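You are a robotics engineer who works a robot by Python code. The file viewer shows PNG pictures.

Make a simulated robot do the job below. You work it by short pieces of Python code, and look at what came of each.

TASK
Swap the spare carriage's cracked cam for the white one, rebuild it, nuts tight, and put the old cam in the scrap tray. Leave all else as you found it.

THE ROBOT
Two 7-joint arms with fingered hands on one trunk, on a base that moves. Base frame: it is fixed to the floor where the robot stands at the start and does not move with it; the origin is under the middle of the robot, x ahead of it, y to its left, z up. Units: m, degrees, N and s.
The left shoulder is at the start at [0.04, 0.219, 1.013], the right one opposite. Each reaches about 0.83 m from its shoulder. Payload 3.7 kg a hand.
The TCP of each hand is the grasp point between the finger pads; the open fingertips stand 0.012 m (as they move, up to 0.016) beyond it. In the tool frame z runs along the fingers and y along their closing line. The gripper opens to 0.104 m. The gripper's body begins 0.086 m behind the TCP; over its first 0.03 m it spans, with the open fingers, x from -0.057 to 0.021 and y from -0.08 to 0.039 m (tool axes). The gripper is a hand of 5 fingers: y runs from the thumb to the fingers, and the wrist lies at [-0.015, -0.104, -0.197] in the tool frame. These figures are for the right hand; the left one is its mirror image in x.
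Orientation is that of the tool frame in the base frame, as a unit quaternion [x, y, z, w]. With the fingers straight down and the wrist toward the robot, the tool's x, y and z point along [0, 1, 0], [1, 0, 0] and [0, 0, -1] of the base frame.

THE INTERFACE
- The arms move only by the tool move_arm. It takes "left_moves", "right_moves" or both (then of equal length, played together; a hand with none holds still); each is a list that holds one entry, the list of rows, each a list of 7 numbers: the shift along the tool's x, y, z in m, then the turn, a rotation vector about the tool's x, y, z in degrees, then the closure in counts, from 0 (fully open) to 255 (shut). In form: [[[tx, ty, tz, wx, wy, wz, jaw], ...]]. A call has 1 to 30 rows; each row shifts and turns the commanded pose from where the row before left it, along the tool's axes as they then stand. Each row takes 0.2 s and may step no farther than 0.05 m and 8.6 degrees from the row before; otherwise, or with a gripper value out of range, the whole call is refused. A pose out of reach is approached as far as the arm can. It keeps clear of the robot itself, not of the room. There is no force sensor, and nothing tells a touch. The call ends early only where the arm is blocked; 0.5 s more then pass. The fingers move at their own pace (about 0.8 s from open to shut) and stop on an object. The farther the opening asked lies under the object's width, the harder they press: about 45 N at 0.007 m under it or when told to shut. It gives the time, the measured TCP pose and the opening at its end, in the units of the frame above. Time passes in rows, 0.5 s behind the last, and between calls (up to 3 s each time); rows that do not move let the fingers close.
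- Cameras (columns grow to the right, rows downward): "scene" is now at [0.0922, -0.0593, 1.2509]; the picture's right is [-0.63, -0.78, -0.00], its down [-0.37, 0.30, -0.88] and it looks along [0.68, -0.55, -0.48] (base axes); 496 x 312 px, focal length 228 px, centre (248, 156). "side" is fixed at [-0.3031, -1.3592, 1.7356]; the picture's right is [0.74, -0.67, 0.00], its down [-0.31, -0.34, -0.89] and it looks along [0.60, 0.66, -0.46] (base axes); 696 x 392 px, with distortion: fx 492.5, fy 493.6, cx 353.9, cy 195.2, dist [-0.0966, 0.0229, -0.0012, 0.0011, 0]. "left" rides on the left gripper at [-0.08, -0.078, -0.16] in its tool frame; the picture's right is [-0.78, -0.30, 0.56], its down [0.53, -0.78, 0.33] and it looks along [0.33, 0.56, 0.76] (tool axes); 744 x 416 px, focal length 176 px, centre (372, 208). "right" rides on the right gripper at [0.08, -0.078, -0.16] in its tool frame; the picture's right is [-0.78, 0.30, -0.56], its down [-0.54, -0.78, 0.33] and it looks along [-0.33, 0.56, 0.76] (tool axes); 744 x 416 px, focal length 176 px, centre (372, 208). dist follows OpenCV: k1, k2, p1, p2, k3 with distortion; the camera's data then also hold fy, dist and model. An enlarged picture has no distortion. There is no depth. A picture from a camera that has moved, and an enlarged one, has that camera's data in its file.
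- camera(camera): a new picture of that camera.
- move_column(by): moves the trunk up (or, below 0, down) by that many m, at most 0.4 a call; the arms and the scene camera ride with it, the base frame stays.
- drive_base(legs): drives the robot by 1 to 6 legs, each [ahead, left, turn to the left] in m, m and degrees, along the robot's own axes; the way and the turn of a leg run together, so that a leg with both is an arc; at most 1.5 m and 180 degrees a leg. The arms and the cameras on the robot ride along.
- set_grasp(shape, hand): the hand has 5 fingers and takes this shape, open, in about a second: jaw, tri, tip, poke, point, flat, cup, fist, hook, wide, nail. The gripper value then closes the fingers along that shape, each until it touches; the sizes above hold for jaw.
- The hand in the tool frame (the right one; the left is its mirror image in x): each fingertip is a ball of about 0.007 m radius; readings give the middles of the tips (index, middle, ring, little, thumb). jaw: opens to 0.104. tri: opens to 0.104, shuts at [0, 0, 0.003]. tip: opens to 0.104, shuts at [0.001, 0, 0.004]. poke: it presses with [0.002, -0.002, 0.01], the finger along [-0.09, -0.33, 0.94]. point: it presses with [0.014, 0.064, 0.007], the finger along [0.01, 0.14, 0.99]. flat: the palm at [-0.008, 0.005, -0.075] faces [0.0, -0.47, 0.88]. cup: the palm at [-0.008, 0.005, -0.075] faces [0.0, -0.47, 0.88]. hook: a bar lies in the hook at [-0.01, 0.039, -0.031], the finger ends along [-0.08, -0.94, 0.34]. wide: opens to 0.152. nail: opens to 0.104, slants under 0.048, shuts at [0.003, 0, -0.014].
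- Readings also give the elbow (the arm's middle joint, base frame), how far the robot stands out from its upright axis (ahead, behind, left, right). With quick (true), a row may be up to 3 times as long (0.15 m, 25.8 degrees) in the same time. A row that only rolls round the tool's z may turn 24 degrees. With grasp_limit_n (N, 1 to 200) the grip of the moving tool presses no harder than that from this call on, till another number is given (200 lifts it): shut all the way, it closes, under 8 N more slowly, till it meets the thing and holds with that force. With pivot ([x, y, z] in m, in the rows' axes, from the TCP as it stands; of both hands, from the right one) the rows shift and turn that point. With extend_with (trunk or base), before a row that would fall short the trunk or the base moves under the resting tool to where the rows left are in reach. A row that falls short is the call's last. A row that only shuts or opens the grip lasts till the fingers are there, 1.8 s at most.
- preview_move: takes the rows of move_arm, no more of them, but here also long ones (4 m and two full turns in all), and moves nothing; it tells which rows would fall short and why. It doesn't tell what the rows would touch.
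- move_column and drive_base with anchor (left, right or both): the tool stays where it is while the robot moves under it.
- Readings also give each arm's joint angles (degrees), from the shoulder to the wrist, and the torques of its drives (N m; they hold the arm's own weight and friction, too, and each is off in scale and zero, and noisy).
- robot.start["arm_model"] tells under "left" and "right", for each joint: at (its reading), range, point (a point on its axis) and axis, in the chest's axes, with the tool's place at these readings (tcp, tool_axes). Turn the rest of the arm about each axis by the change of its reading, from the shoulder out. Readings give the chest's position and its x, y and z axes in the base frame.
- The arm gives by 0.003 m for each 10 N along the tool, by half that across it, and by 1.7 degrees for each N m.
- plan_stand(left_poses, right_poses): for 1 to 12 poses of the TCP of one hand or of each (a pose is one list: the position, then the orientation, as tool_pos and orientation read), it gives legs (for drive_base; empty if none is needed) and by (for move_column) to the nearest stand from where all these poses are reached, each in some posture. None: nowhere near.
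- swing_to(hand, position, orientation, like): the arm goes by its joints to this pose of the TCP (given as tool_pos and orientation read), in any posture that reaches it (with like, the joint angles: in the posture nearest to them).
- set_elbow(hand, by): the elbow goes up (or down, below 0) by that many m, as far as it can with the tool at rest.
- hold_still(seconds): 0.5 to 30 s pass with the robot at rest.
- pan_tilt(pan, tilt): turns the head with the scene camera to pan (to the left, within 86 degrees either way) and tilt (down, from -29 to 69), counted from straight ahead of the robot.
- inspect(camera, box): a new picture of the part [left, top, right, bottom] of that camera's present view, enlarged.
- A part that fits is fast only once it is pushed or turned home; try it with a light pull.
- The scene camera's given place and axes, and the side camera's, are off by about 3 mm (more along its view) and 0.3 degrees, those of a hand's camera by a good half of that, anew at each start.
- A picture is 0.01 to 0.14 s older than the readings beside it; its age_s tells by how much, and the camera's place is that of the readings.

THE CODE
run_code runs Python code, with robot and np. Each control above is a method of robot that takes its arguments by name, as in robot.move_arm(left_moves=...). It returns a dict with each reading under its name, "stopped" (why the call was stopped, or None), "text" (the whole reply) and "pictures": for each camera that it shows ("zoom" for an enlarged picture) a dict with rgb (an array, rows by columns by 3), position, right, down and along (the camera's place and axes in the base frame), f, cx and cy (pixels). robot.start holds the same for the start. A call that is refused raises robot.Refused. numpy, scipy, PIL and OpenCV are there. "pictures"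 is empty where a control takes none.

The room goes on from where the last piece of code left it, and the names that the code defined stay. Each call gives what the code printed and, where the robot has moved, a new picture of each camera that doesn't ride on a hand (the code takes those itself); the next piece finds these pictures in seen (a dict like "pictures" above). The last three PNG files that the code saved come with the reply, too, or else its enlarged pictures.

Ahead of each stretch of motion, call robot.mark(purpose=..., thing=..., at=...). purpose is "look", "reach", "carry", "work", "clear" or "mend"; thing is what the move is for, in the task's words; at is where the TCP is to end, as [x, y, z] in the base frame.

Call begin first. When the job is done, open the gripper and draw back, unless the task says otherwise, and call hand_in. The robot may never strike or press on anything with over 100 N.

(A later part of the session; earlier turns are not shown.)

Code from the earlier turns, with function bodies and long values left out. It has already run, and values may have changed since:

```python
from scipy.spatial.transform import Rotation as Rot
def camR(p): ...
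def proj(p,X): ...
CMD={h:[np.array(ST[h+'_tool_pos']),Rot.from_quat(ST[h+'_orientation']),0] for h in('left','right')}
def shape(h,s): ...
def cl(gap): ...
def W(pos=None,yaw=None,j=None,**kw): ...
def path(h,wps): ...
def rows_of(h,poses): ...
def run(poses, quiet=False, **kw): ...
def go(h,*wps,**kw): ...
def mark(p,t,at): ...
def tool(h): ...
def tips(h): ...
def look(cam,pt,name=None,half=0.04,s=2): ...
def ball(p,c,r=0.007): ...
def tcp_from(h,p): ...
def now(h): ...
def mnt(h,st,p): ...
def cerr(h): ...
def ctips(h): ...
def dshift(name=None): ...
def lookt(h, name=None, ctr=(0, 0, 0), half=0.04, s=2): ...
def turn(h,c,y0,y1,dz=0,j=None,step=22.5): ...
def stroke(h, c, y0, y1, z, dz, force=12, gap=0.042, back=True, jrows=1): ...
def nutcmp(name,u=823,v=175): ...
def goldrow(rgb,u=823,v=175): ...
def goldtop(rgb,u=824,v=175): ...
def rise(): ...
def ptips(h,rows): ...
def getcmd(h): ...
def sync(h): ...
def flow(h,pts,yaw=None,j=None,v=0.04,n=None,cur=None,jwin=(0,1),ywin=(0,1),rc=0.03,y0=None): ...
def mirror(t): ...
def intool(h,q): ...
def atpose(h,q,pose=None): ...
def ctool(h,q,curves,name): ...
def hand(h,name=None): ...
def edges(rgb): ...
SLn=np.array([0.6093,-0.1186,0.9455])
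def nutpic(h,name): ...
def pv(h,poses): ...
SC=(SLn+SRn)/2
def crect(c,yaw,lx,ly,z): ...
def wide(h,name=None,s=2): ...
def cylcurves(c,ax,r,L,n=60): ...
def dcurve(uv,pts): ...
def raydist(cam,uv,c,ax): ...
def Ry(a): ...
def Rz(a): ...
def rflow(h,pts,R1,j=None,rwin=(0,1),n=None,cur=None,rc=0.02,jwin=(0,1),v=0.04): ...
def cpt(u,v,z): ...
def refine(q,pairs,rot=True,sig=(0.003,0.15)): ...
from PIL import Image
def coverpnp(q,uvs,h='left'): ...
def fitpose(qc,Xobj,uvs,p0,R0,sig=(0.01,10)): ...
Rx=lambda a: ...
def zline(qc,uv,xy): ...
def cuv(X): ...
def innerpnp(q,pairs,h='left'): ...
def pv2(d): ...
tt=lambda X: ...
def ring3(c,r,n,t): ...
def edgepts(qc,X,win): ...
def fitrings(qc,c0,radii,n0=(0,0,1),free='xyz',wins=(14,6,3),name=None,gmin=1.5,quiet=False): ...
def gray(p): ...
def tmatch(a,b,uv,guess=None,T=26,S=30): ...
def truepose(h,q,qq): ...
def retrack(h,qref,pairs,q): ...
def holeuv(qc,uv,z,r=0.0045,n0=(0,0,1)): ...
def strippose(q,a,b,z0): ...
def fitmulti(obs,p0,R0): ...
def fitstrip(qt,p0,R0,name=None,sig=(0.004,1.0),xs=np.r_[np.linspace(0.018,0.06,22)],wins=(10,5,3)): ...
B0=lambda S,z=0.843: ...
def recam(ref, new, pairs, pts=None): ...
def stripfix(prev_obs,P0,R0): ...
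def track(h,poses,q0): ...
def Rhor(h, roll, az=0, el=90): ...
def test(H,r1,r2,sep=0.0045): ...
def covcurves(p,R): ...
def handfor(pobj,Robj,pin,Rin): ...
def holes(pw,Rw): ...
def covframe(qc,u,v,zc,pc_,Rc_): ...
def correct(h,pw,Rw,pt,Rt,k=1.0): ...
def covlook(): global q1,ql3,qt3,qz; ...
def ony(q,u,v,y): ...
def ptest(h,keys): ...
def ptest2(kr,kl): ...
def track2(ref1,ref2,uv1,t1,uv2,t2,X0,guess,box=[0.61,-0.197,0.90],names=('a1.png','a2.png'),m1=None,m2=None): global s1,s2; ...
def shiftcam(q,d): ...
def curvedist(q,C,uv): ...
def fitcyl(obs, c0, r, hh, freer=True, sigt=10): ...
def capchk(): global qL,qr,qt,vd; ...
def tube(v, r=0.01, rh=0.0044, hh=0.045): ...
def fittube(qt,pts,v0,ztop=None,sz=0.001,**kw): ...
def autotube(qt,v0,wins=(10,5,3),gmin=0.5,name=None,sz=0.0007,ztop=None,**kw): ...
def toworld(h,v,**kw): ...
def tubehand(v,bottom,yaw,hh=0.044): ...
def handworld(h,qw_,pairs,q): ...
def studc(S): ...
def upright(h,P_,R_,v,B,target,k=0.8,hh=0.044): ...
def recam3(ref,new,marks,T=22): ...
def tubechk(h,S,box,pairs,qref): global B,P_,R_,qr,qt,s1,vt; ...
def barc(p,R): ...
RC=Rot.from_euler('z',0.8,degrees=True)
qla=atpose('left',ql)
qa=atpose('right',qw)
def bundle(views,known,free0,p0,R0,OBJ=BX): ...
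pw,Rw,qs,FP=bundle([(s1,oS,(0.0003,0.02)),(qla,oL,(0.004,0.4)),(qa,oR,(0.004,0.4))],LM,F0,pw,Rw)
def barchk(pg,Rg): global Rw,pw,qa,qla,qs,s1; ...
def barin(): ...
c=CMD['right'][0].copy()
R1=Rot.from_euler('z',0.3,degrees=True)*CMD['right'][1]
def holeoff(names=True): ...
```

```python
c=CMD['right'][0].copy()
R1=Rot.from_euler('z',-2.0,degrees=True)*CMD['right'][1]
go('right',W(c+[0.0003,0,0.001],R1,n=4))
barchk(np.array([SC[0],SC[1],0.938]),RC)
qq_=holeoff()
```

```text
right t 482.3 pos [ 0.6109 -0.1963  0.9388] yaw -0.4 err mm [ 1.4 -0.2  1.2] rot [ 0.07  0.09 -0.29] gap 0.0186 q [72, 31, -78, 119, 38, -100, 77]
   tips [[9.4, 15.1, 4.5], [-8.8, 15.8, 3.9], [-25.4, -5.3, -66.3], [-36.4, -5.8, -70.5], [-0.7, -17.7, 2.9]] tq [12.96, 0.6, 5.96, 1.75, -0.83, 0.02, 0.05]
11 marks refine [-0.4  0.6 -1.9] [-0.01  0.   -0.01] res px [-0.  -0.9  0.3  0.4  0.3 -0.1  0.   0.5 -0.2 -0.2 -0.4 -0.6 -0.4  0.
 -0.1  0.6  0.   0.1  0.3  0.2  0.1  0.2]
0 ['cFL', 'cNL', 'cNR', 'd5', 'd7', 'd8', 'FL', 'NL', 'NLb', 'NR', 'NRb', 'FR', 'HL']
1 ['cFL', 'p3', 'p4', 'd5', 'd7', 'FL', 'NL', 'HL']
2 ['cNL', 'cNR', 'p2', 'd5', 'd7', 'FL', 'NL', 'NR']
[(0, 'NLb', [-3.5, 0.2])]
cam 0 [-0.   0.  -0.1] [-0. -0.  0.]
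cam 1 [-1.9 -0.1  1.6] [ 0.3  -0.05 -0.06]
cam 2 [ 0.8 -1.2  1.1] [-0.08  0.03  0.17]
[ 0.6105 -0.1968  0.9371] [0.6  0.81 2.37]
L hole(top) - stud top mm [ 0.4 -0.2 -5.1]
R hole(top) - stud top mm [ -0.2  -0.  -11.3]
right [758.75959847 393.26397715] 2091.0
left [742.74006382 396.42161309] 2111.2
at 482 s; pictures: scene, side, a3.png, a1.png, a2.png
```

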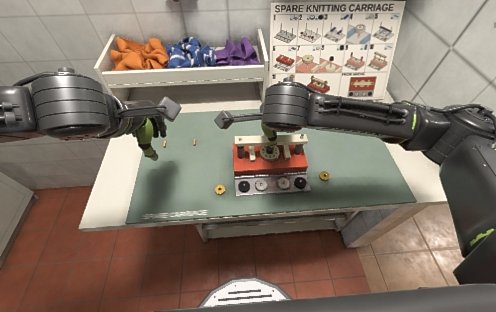

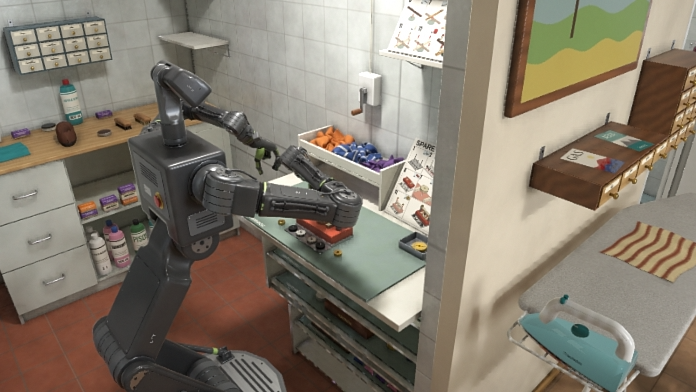

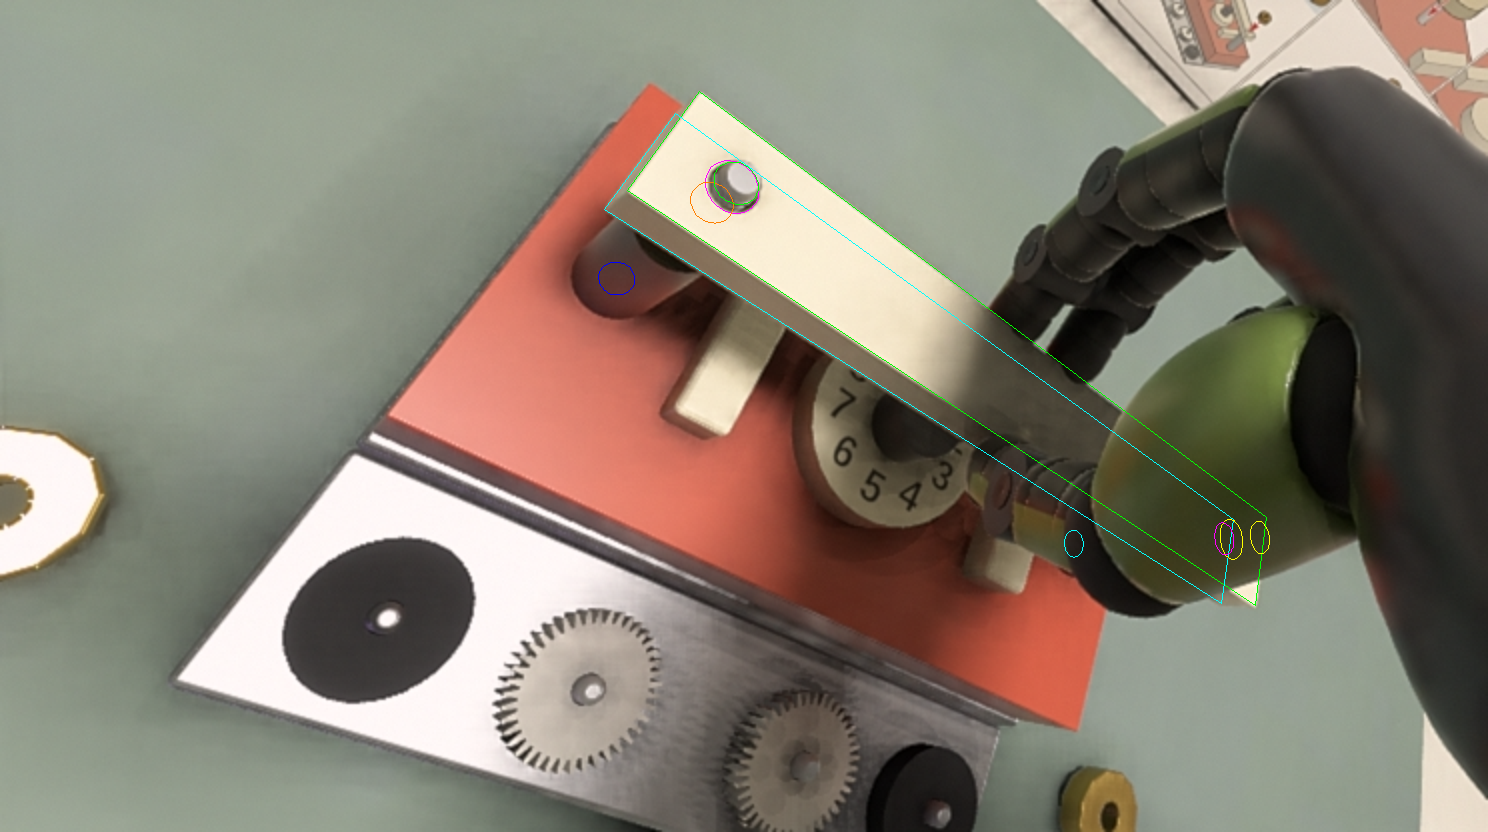

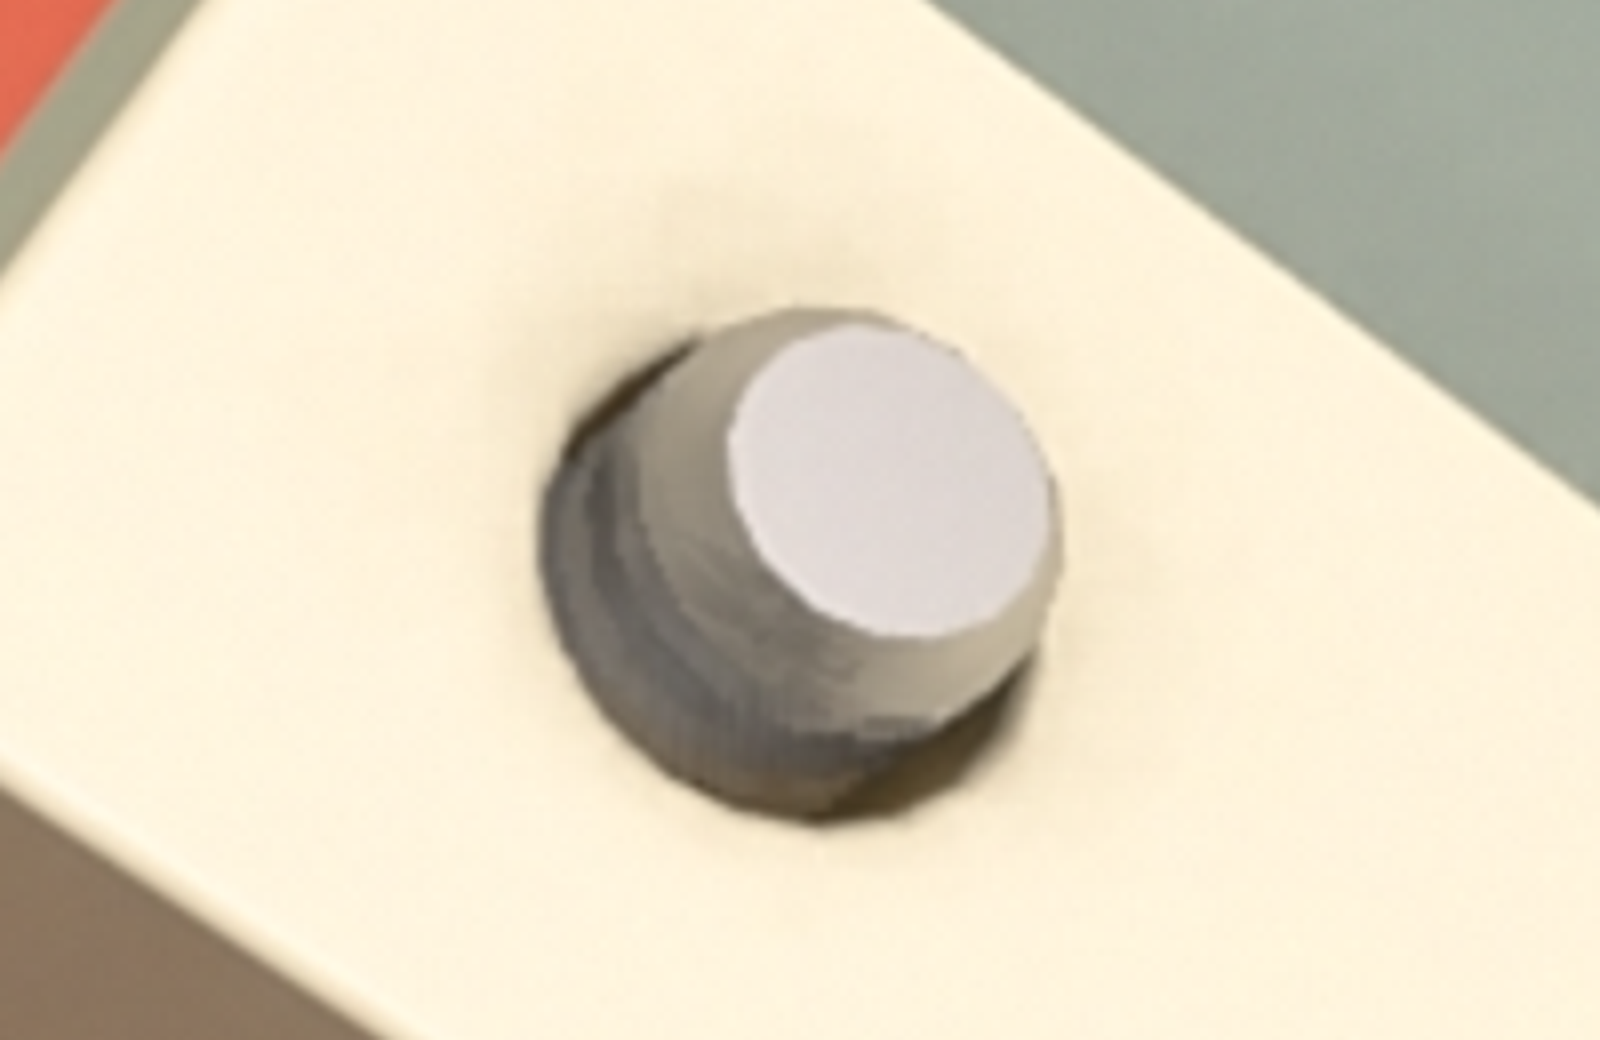

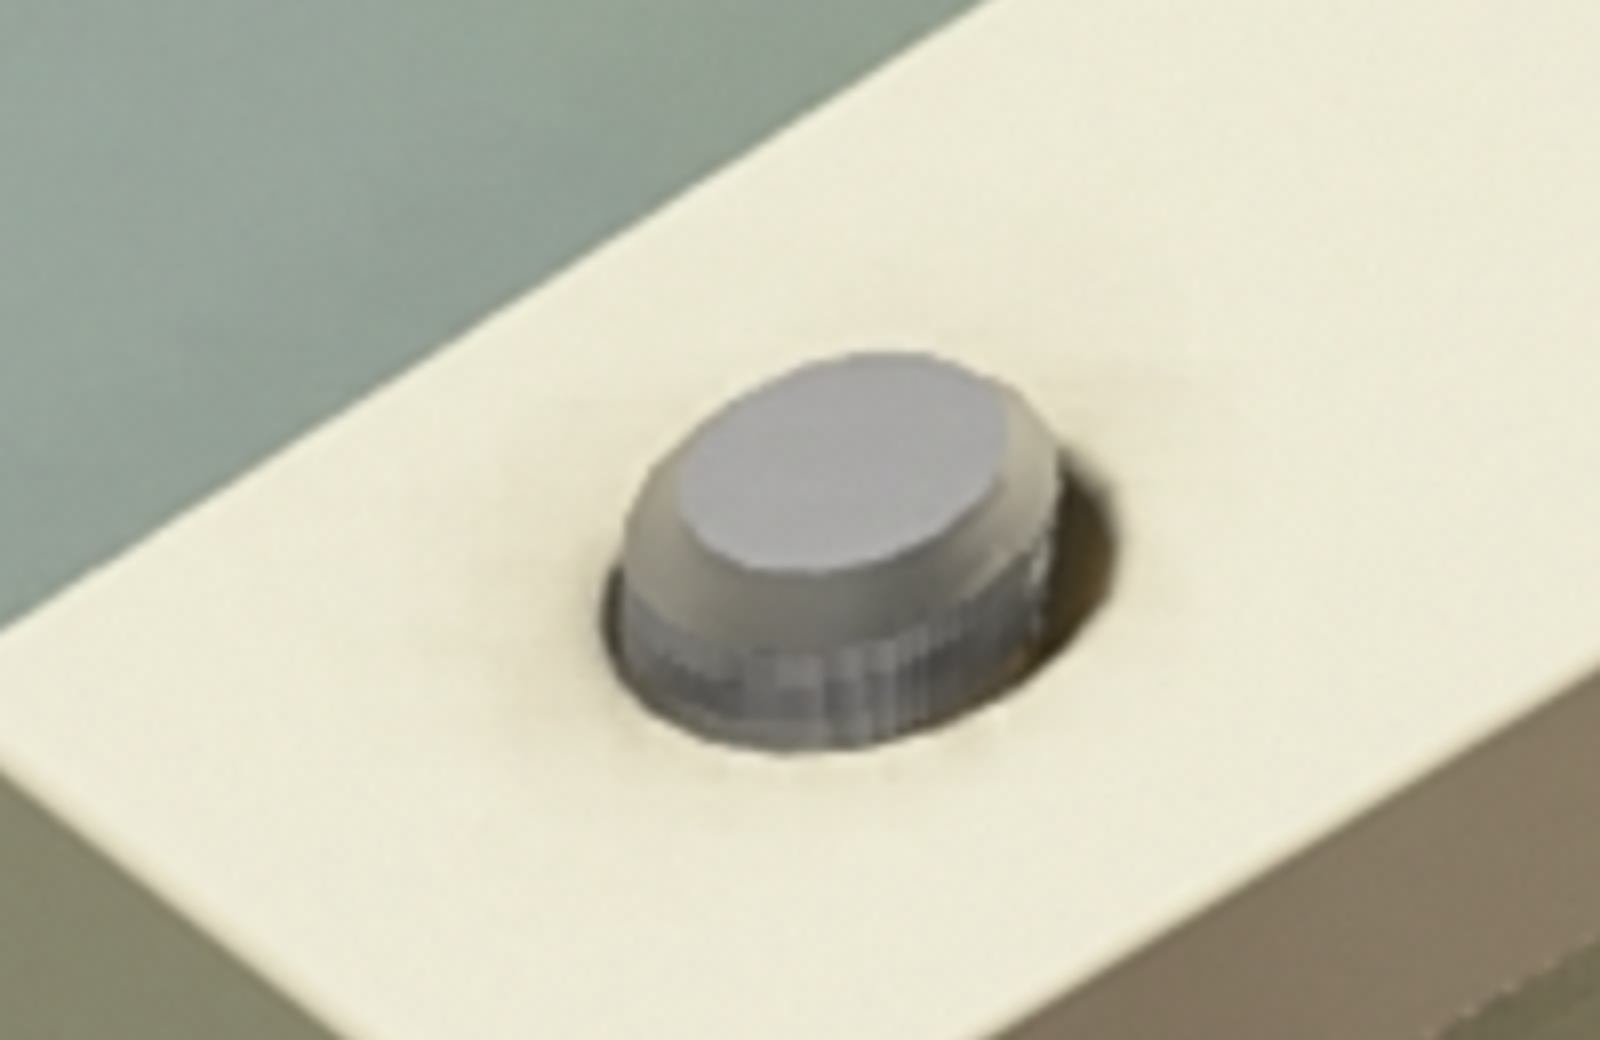

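```python
c=CMD['right'][0].copy()
R1=Rot.from_euler('z',-2.0,degrees=True)*CMD['right'][1]
go('right',W(c+[0.0003,0,0.0],R1,n=4))
barchk(np.array([SC[0],SC[1],0.938]),RC)
qq_=holeoff()
```

```text
right t 483.4 pos [ 0.6106 -0.1962  0.9389] yaw -2.1 err mm [ 0.8 -0.1  1.3] rot [-0.24  0.15 -0.08] gap 0.0186 q [72, 30, -78, 119, 38, -102, 78]
   tips [[9.4, 15.1, 4.5], [-8.1, 16.0, 4.1], [-25.4, -5.3, -66.3], [-36.4, -5.8, -70.5], [-1.4, -17.0, 1.7]] tq [13.73, 0.48, 5.92, 1.28, -0.55, -0.03, 0.02]
10 marks refine [-0.6  0.7 -1.5] [-0.01  0.   -0.01] res px [-0.2  0.3  0.6 -0.2  0.4  0.4 -0.3 -0.1 -0.3 -0.5 -0.8 -0.7  0.2  0.
 -0.3  0.5  0.5  0.1  0.3  0.2]
0 ['cFL', 'cNL', 'cNR', 'd5', 'd7', 'd8', 'FL', 'NL', 'NLb', 'NR', 'NRb', 'FR', 'HL']
1 ['cFL', 'p3', 'p4', 'd5', 'd7', 'FL', 'NL', 'FLb', 'HL']
2 ['cNL', 'cNR', 'p2', 'd5', 'd7', 'FL', 'NL', 'HL', 'NR']
[(1, 'HL', [0.3, 3.0]), (2, 'd7', [-2.7, -1.0]), (2, 'FL', [-2.5, -0.3]), (2, 'HL', [1.8, -2.5])]
cam 0 [-0.  -0.  -0.1] [0. 0. 0.]
cam 1 [-1.9 -0.6  1.5] [ 0.23 -0.1  -0.04]
cam 2 [ 0.4 -2.5  0.3] [-0.38  0.07  0.19]
[ 0.6103 -0.1963  0.9377] [ 0.54  1.21 -1.34]
L hole(top) - stud top mm [ 0.3  0.4 -9.6]
R hole(top) - stud top mm [-0.4  0.5 -5.7]
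right [764.03396309 391.44037871] 2111.2
left [743.61270393 393.28552748] 2091.0
at 483 s; pictures: scene, side, a3.png, a1.png, a2.png
```

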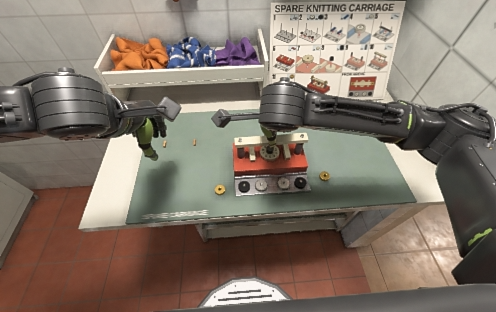

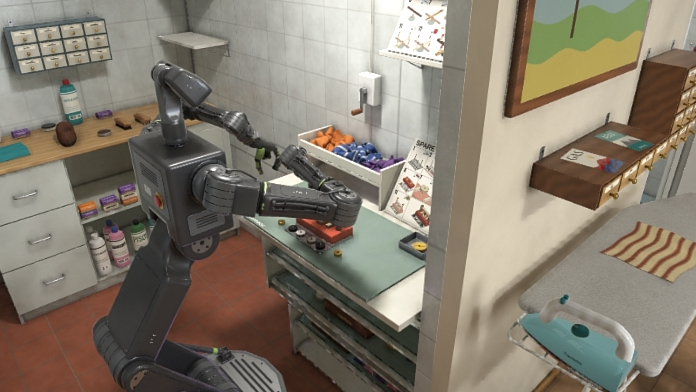

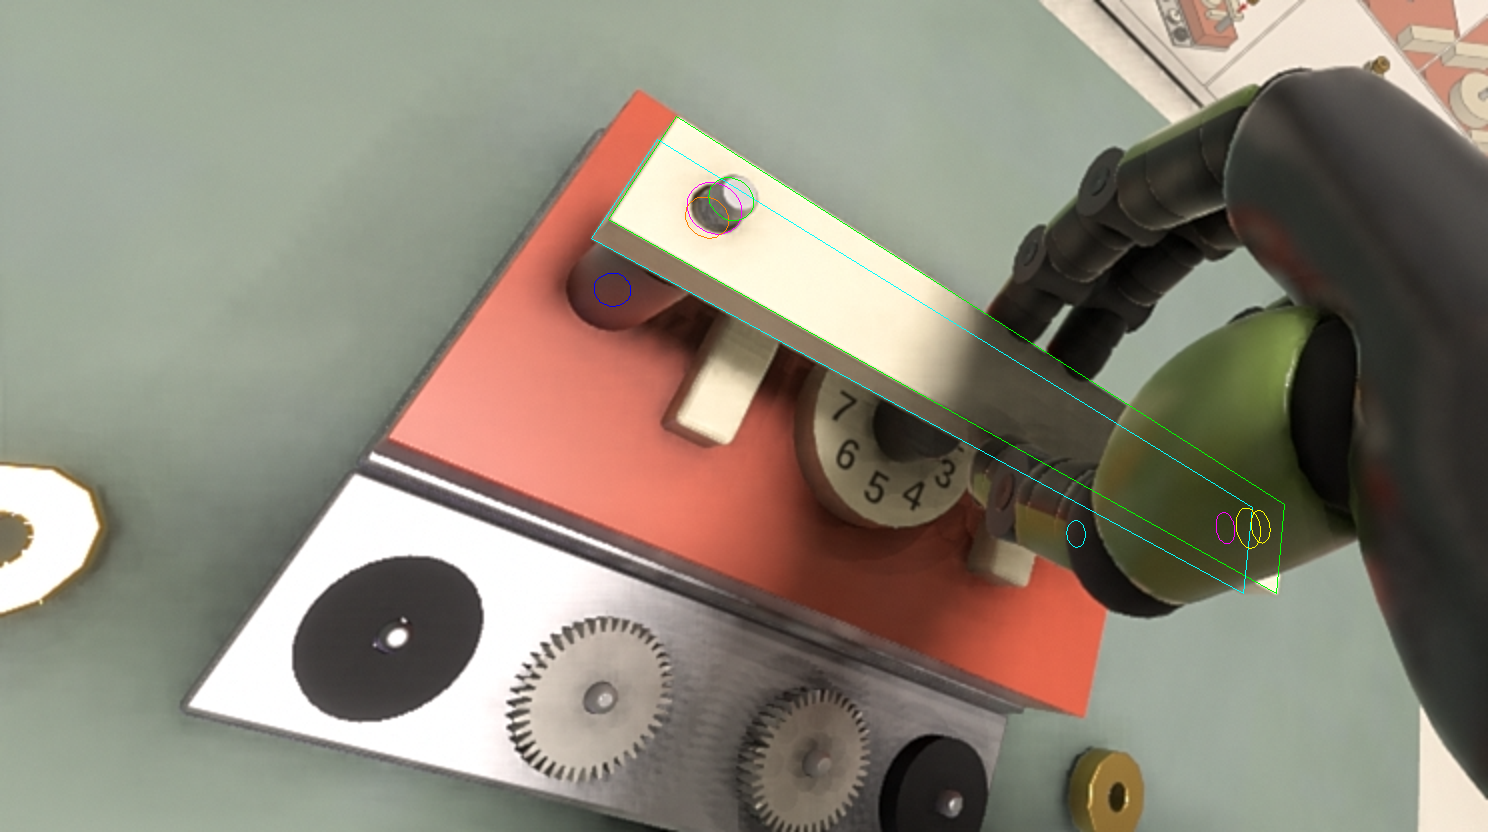

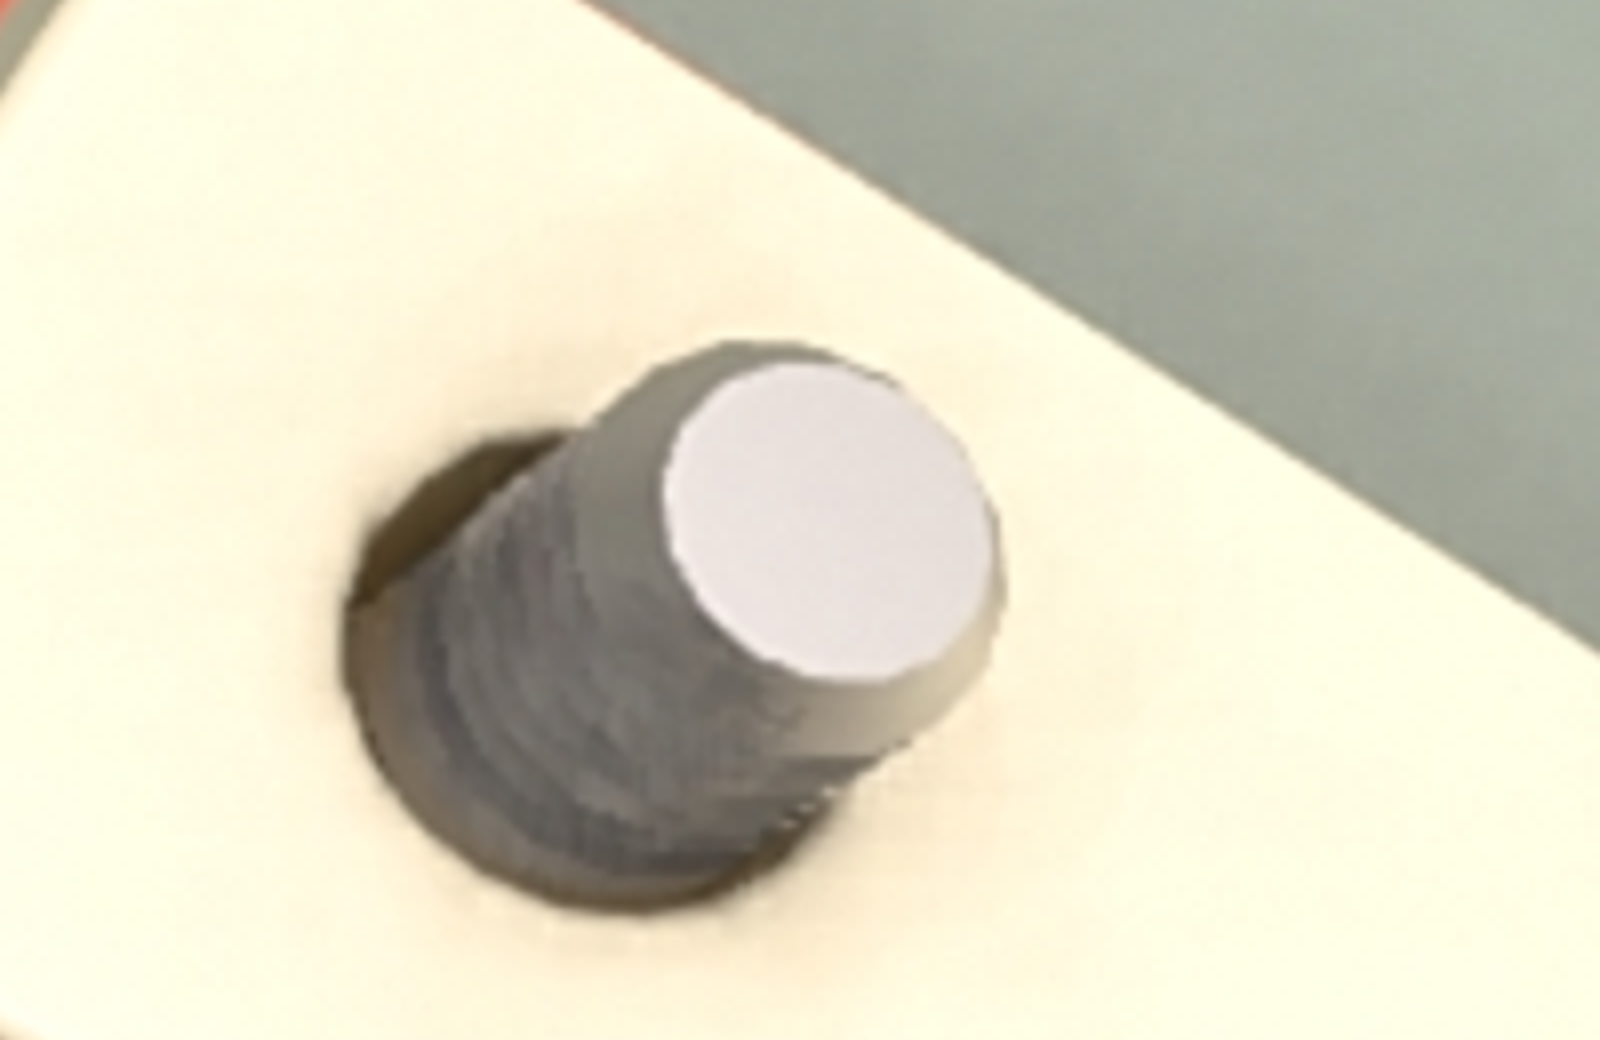

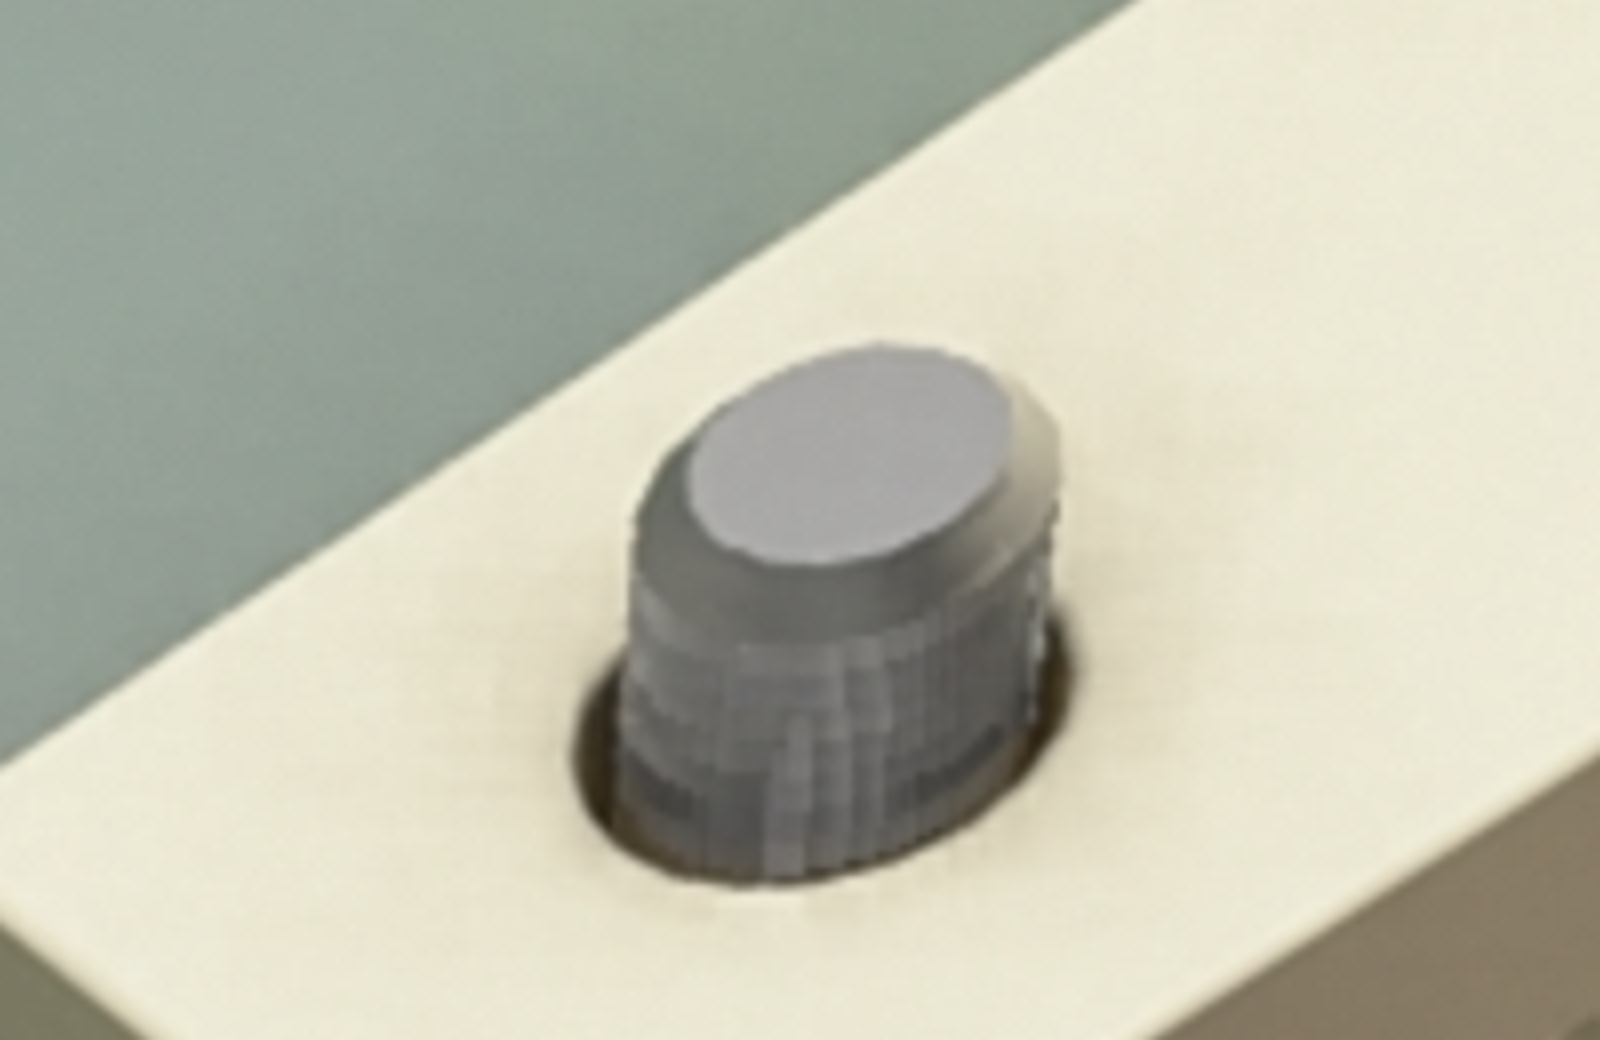

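```python
c=CMD['right'][0].copy()
R1=Rot.from_euler('zx',[0.7,2.0],degrees=True)*CMD['right'][1]
go('right',W(c+[0,-0.0005,-0.005],R1,n=4))
barchk(np.array([SC[0],SC[1],0.933]),RC)
```

```text
right t 484.6 pos [ 0.6097 -0.1962  0.9342] yaw -1.4 err mm [-0.1  0.4  1.6] rot [ 0.02 -0.32 -0.01] gap 0.0186 q [71, 32, -78, 120, 38, -99, 78]
   tips [[9.4, 15.1, 4.5], [-8.1, 16.0, 4.1], [-25.4, -5.3, -66.3], [-36.4, -5.8, -70.5], [0.8, -17.8, 3.0]] tq [13.14, 0.56, 5.98, 1.73, -0.85, 0.1, 0.11]
11 marks refine [-0.6  0.7 -1.6] [-0.    0.   -0.01] res px [-0.1  0.3 -0.   0.6  0.5 -0.1  0.1  0.4 -0.3 -0.5 -0.1 -0.8 -0.9 -0.3
  0.5  0.1 -0.1  0.1  0.3  0.1  0.1  0.2]
0 ['cFL', 'cNL', 'cNR', 'd5', 'd7', 'd8', 'FL', 'NL', 'NLb', 'NR', 'NRb', 'FR']
1 ['cFL', 'p3', 'p4', 'd5', 'd7', 'FL', 'NL']
2 ['cNL', 'cNR', 'p2', 'p3', 'd5', 'd7', 'FL', 'NL', 'HL', 'NR']
[(2, 'd7', [-2.6, -1.1])]
cam 0 [-0.   0.  -0.1] [-0. -0.  0.]
cam 1 [-1.9 -0.9  1.6] [ 0.16 -0.06 -0.01]
cam 2 [ 0.9 -3.1  0.7] [-0.35  0.15  0.14]
[ 0.6108 -0.1962  0.9331] [ 0.13  0.33 -1.62]
L hole(top) - stud top mm [  1.3   0.4 -14.6]
R hole(top) - stud top mm [-0.5  0.5 -9.9]
at 485 s; pictures: scene, side, a1.png, a2.png, a3.png
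```

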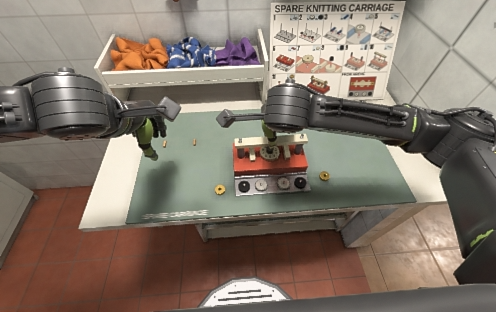

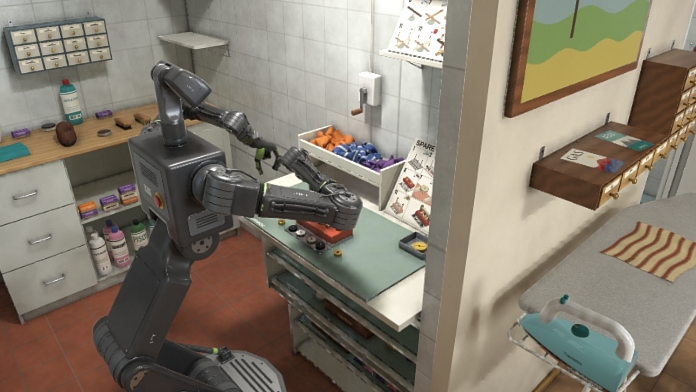

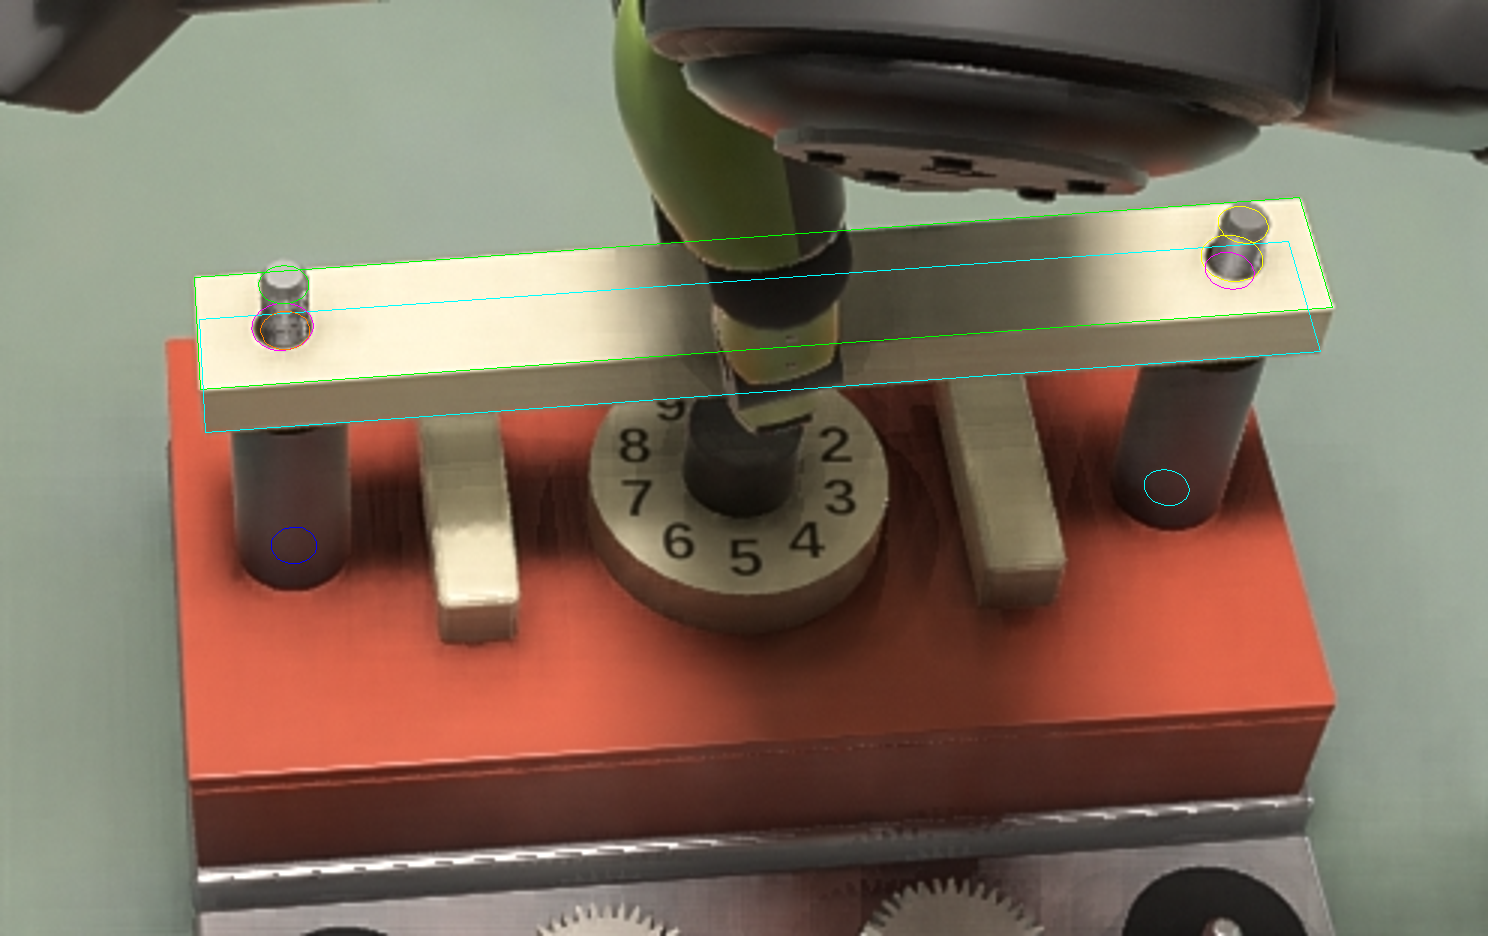

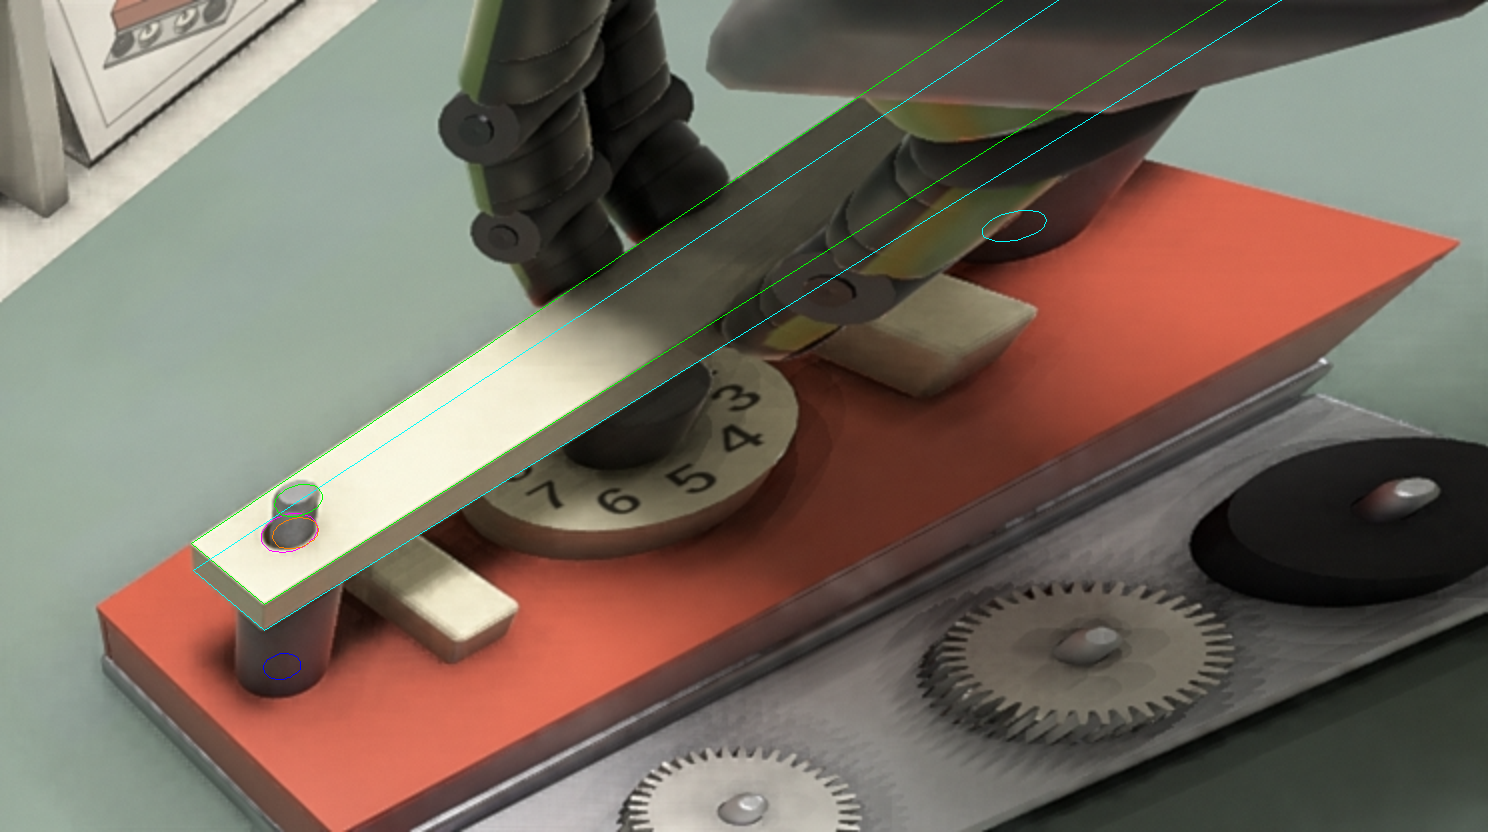

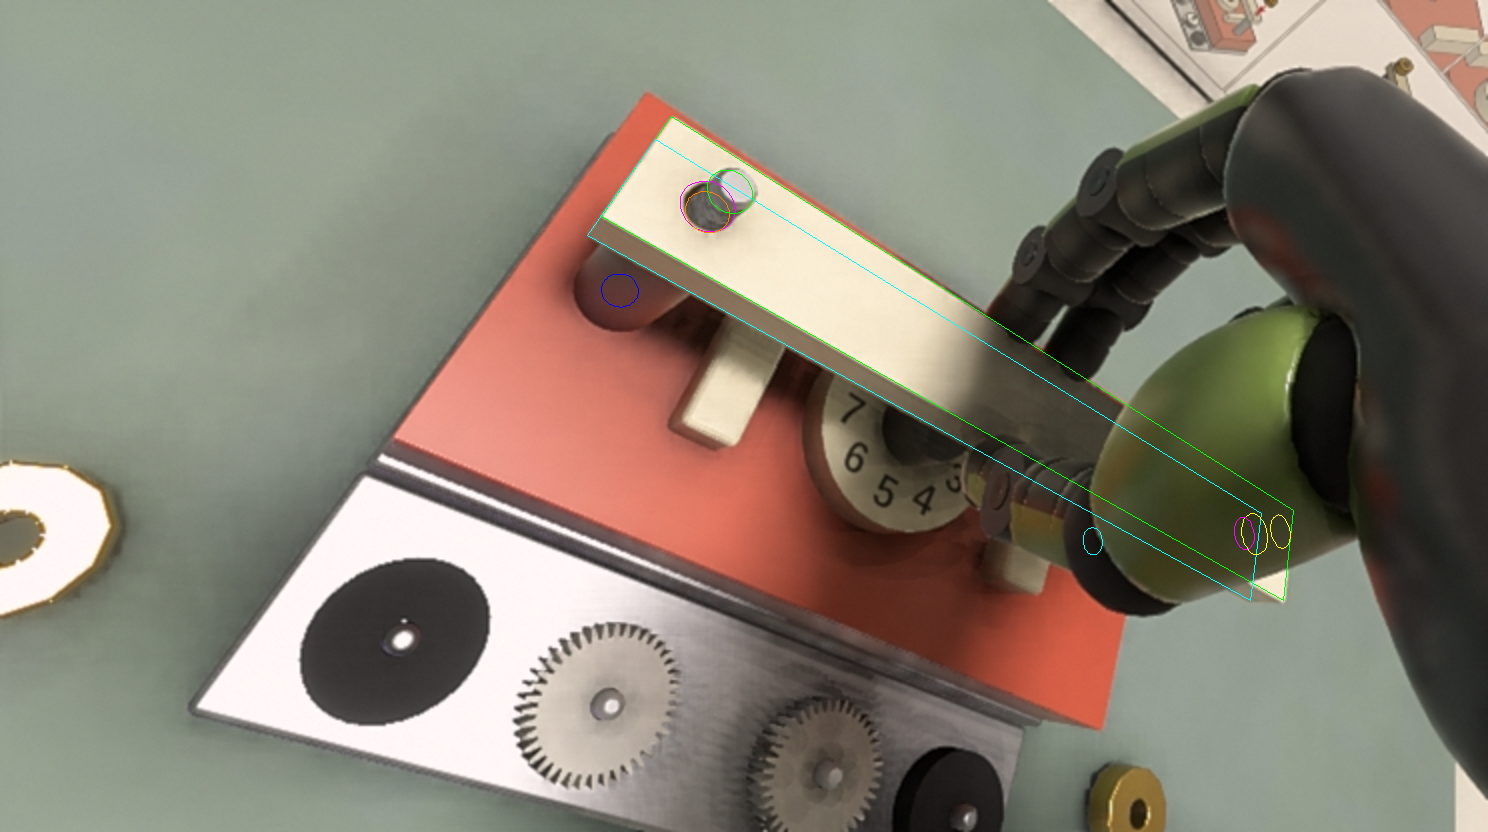

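```python
mark('carry','handle bar',[0.6098,-0.1966,0.9265])
c=CMD['right'][0].copy()
R1=Rot.from_euler('zx',[1.2,2.5],degrees=True)*CMD['right'][1]
go('right',W(c+[0,-0.0003,-0.0065],R1,n=3))
barchk(np.array([SC[0],SC[1],0.9275]),RC)
nR=look('scene',[0.5497,-0.3434,0.84],'a2.png',half=0.03); nL=look('scene',[0.525,-0.058,0.84],'a3.png',half=0.03)
```

```text
right t 485.4 pos [ 0.6107 -0.1968  0.929 ] yaw -0.3 err mm [0.9 0.1 2.9] rot [-0.05 -0.27 -0.07] gap 0.0191 q [69, 34, -77, 120, 37, -96, 77]
   tips [[9.4, 15.1, 4.5], [-8.2, 15.0, 3.5], [-25.4, -5.3, -66.3], [-36.4, -5.8, -70.5], [1.1, -18.5, 2.7]] tq [11.94, 1.03, 5.13, 0.92, -0.59, 0.18, 0.01]
11 marks refine [-0.6  0.5 -1.2] [-0.    0.   -0.03] res px [-0.3  0.4  0.1  0.6  0.6  0.4  0.3  0.3 -0.4 -0.1  0.2 -0.5 -0.7 -0.4
  0.1 -2.4 -0.2  0.8  0.3  0.4  0.1  0.5]
0 ['cFL', 'cNL', 'cNR', 'd5', 'd7', 'd8', 'FL', 'NL', 'NLb', 'NR', 'NRb', 'FR']
1 ['cFL', 'p3', 'p4', 'd5', 'd7', 'FL', 'NL', 'FLb']
2 ['cNL', 'cNR', 'p2', 'd5', 'd7', 'FL', 'NL', 'NR']
[(1, 'FLb', [5.1, -31.1])]
cam 0 [-0.   0.  -0.1] [-0. -0.  0.]
cam 1 [-2.1 -0.7  1.5] [ 0.3  -0.03  0.05]
cam 2 [ 1.5 -2.9  0. ] [-0.09  0.14  0.33]
[ 0.6112 -0.1962  0.9278] [ 0.14  0.72 -0.29]
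L hole(top) - stud top mm [  1.7   0.5 -18.1]
R hole(top) - stud top mm [ -0.1   0.5 -17. ]
at 485 s; pictures: scene, side, a1.png, a2.png, a3.png
```

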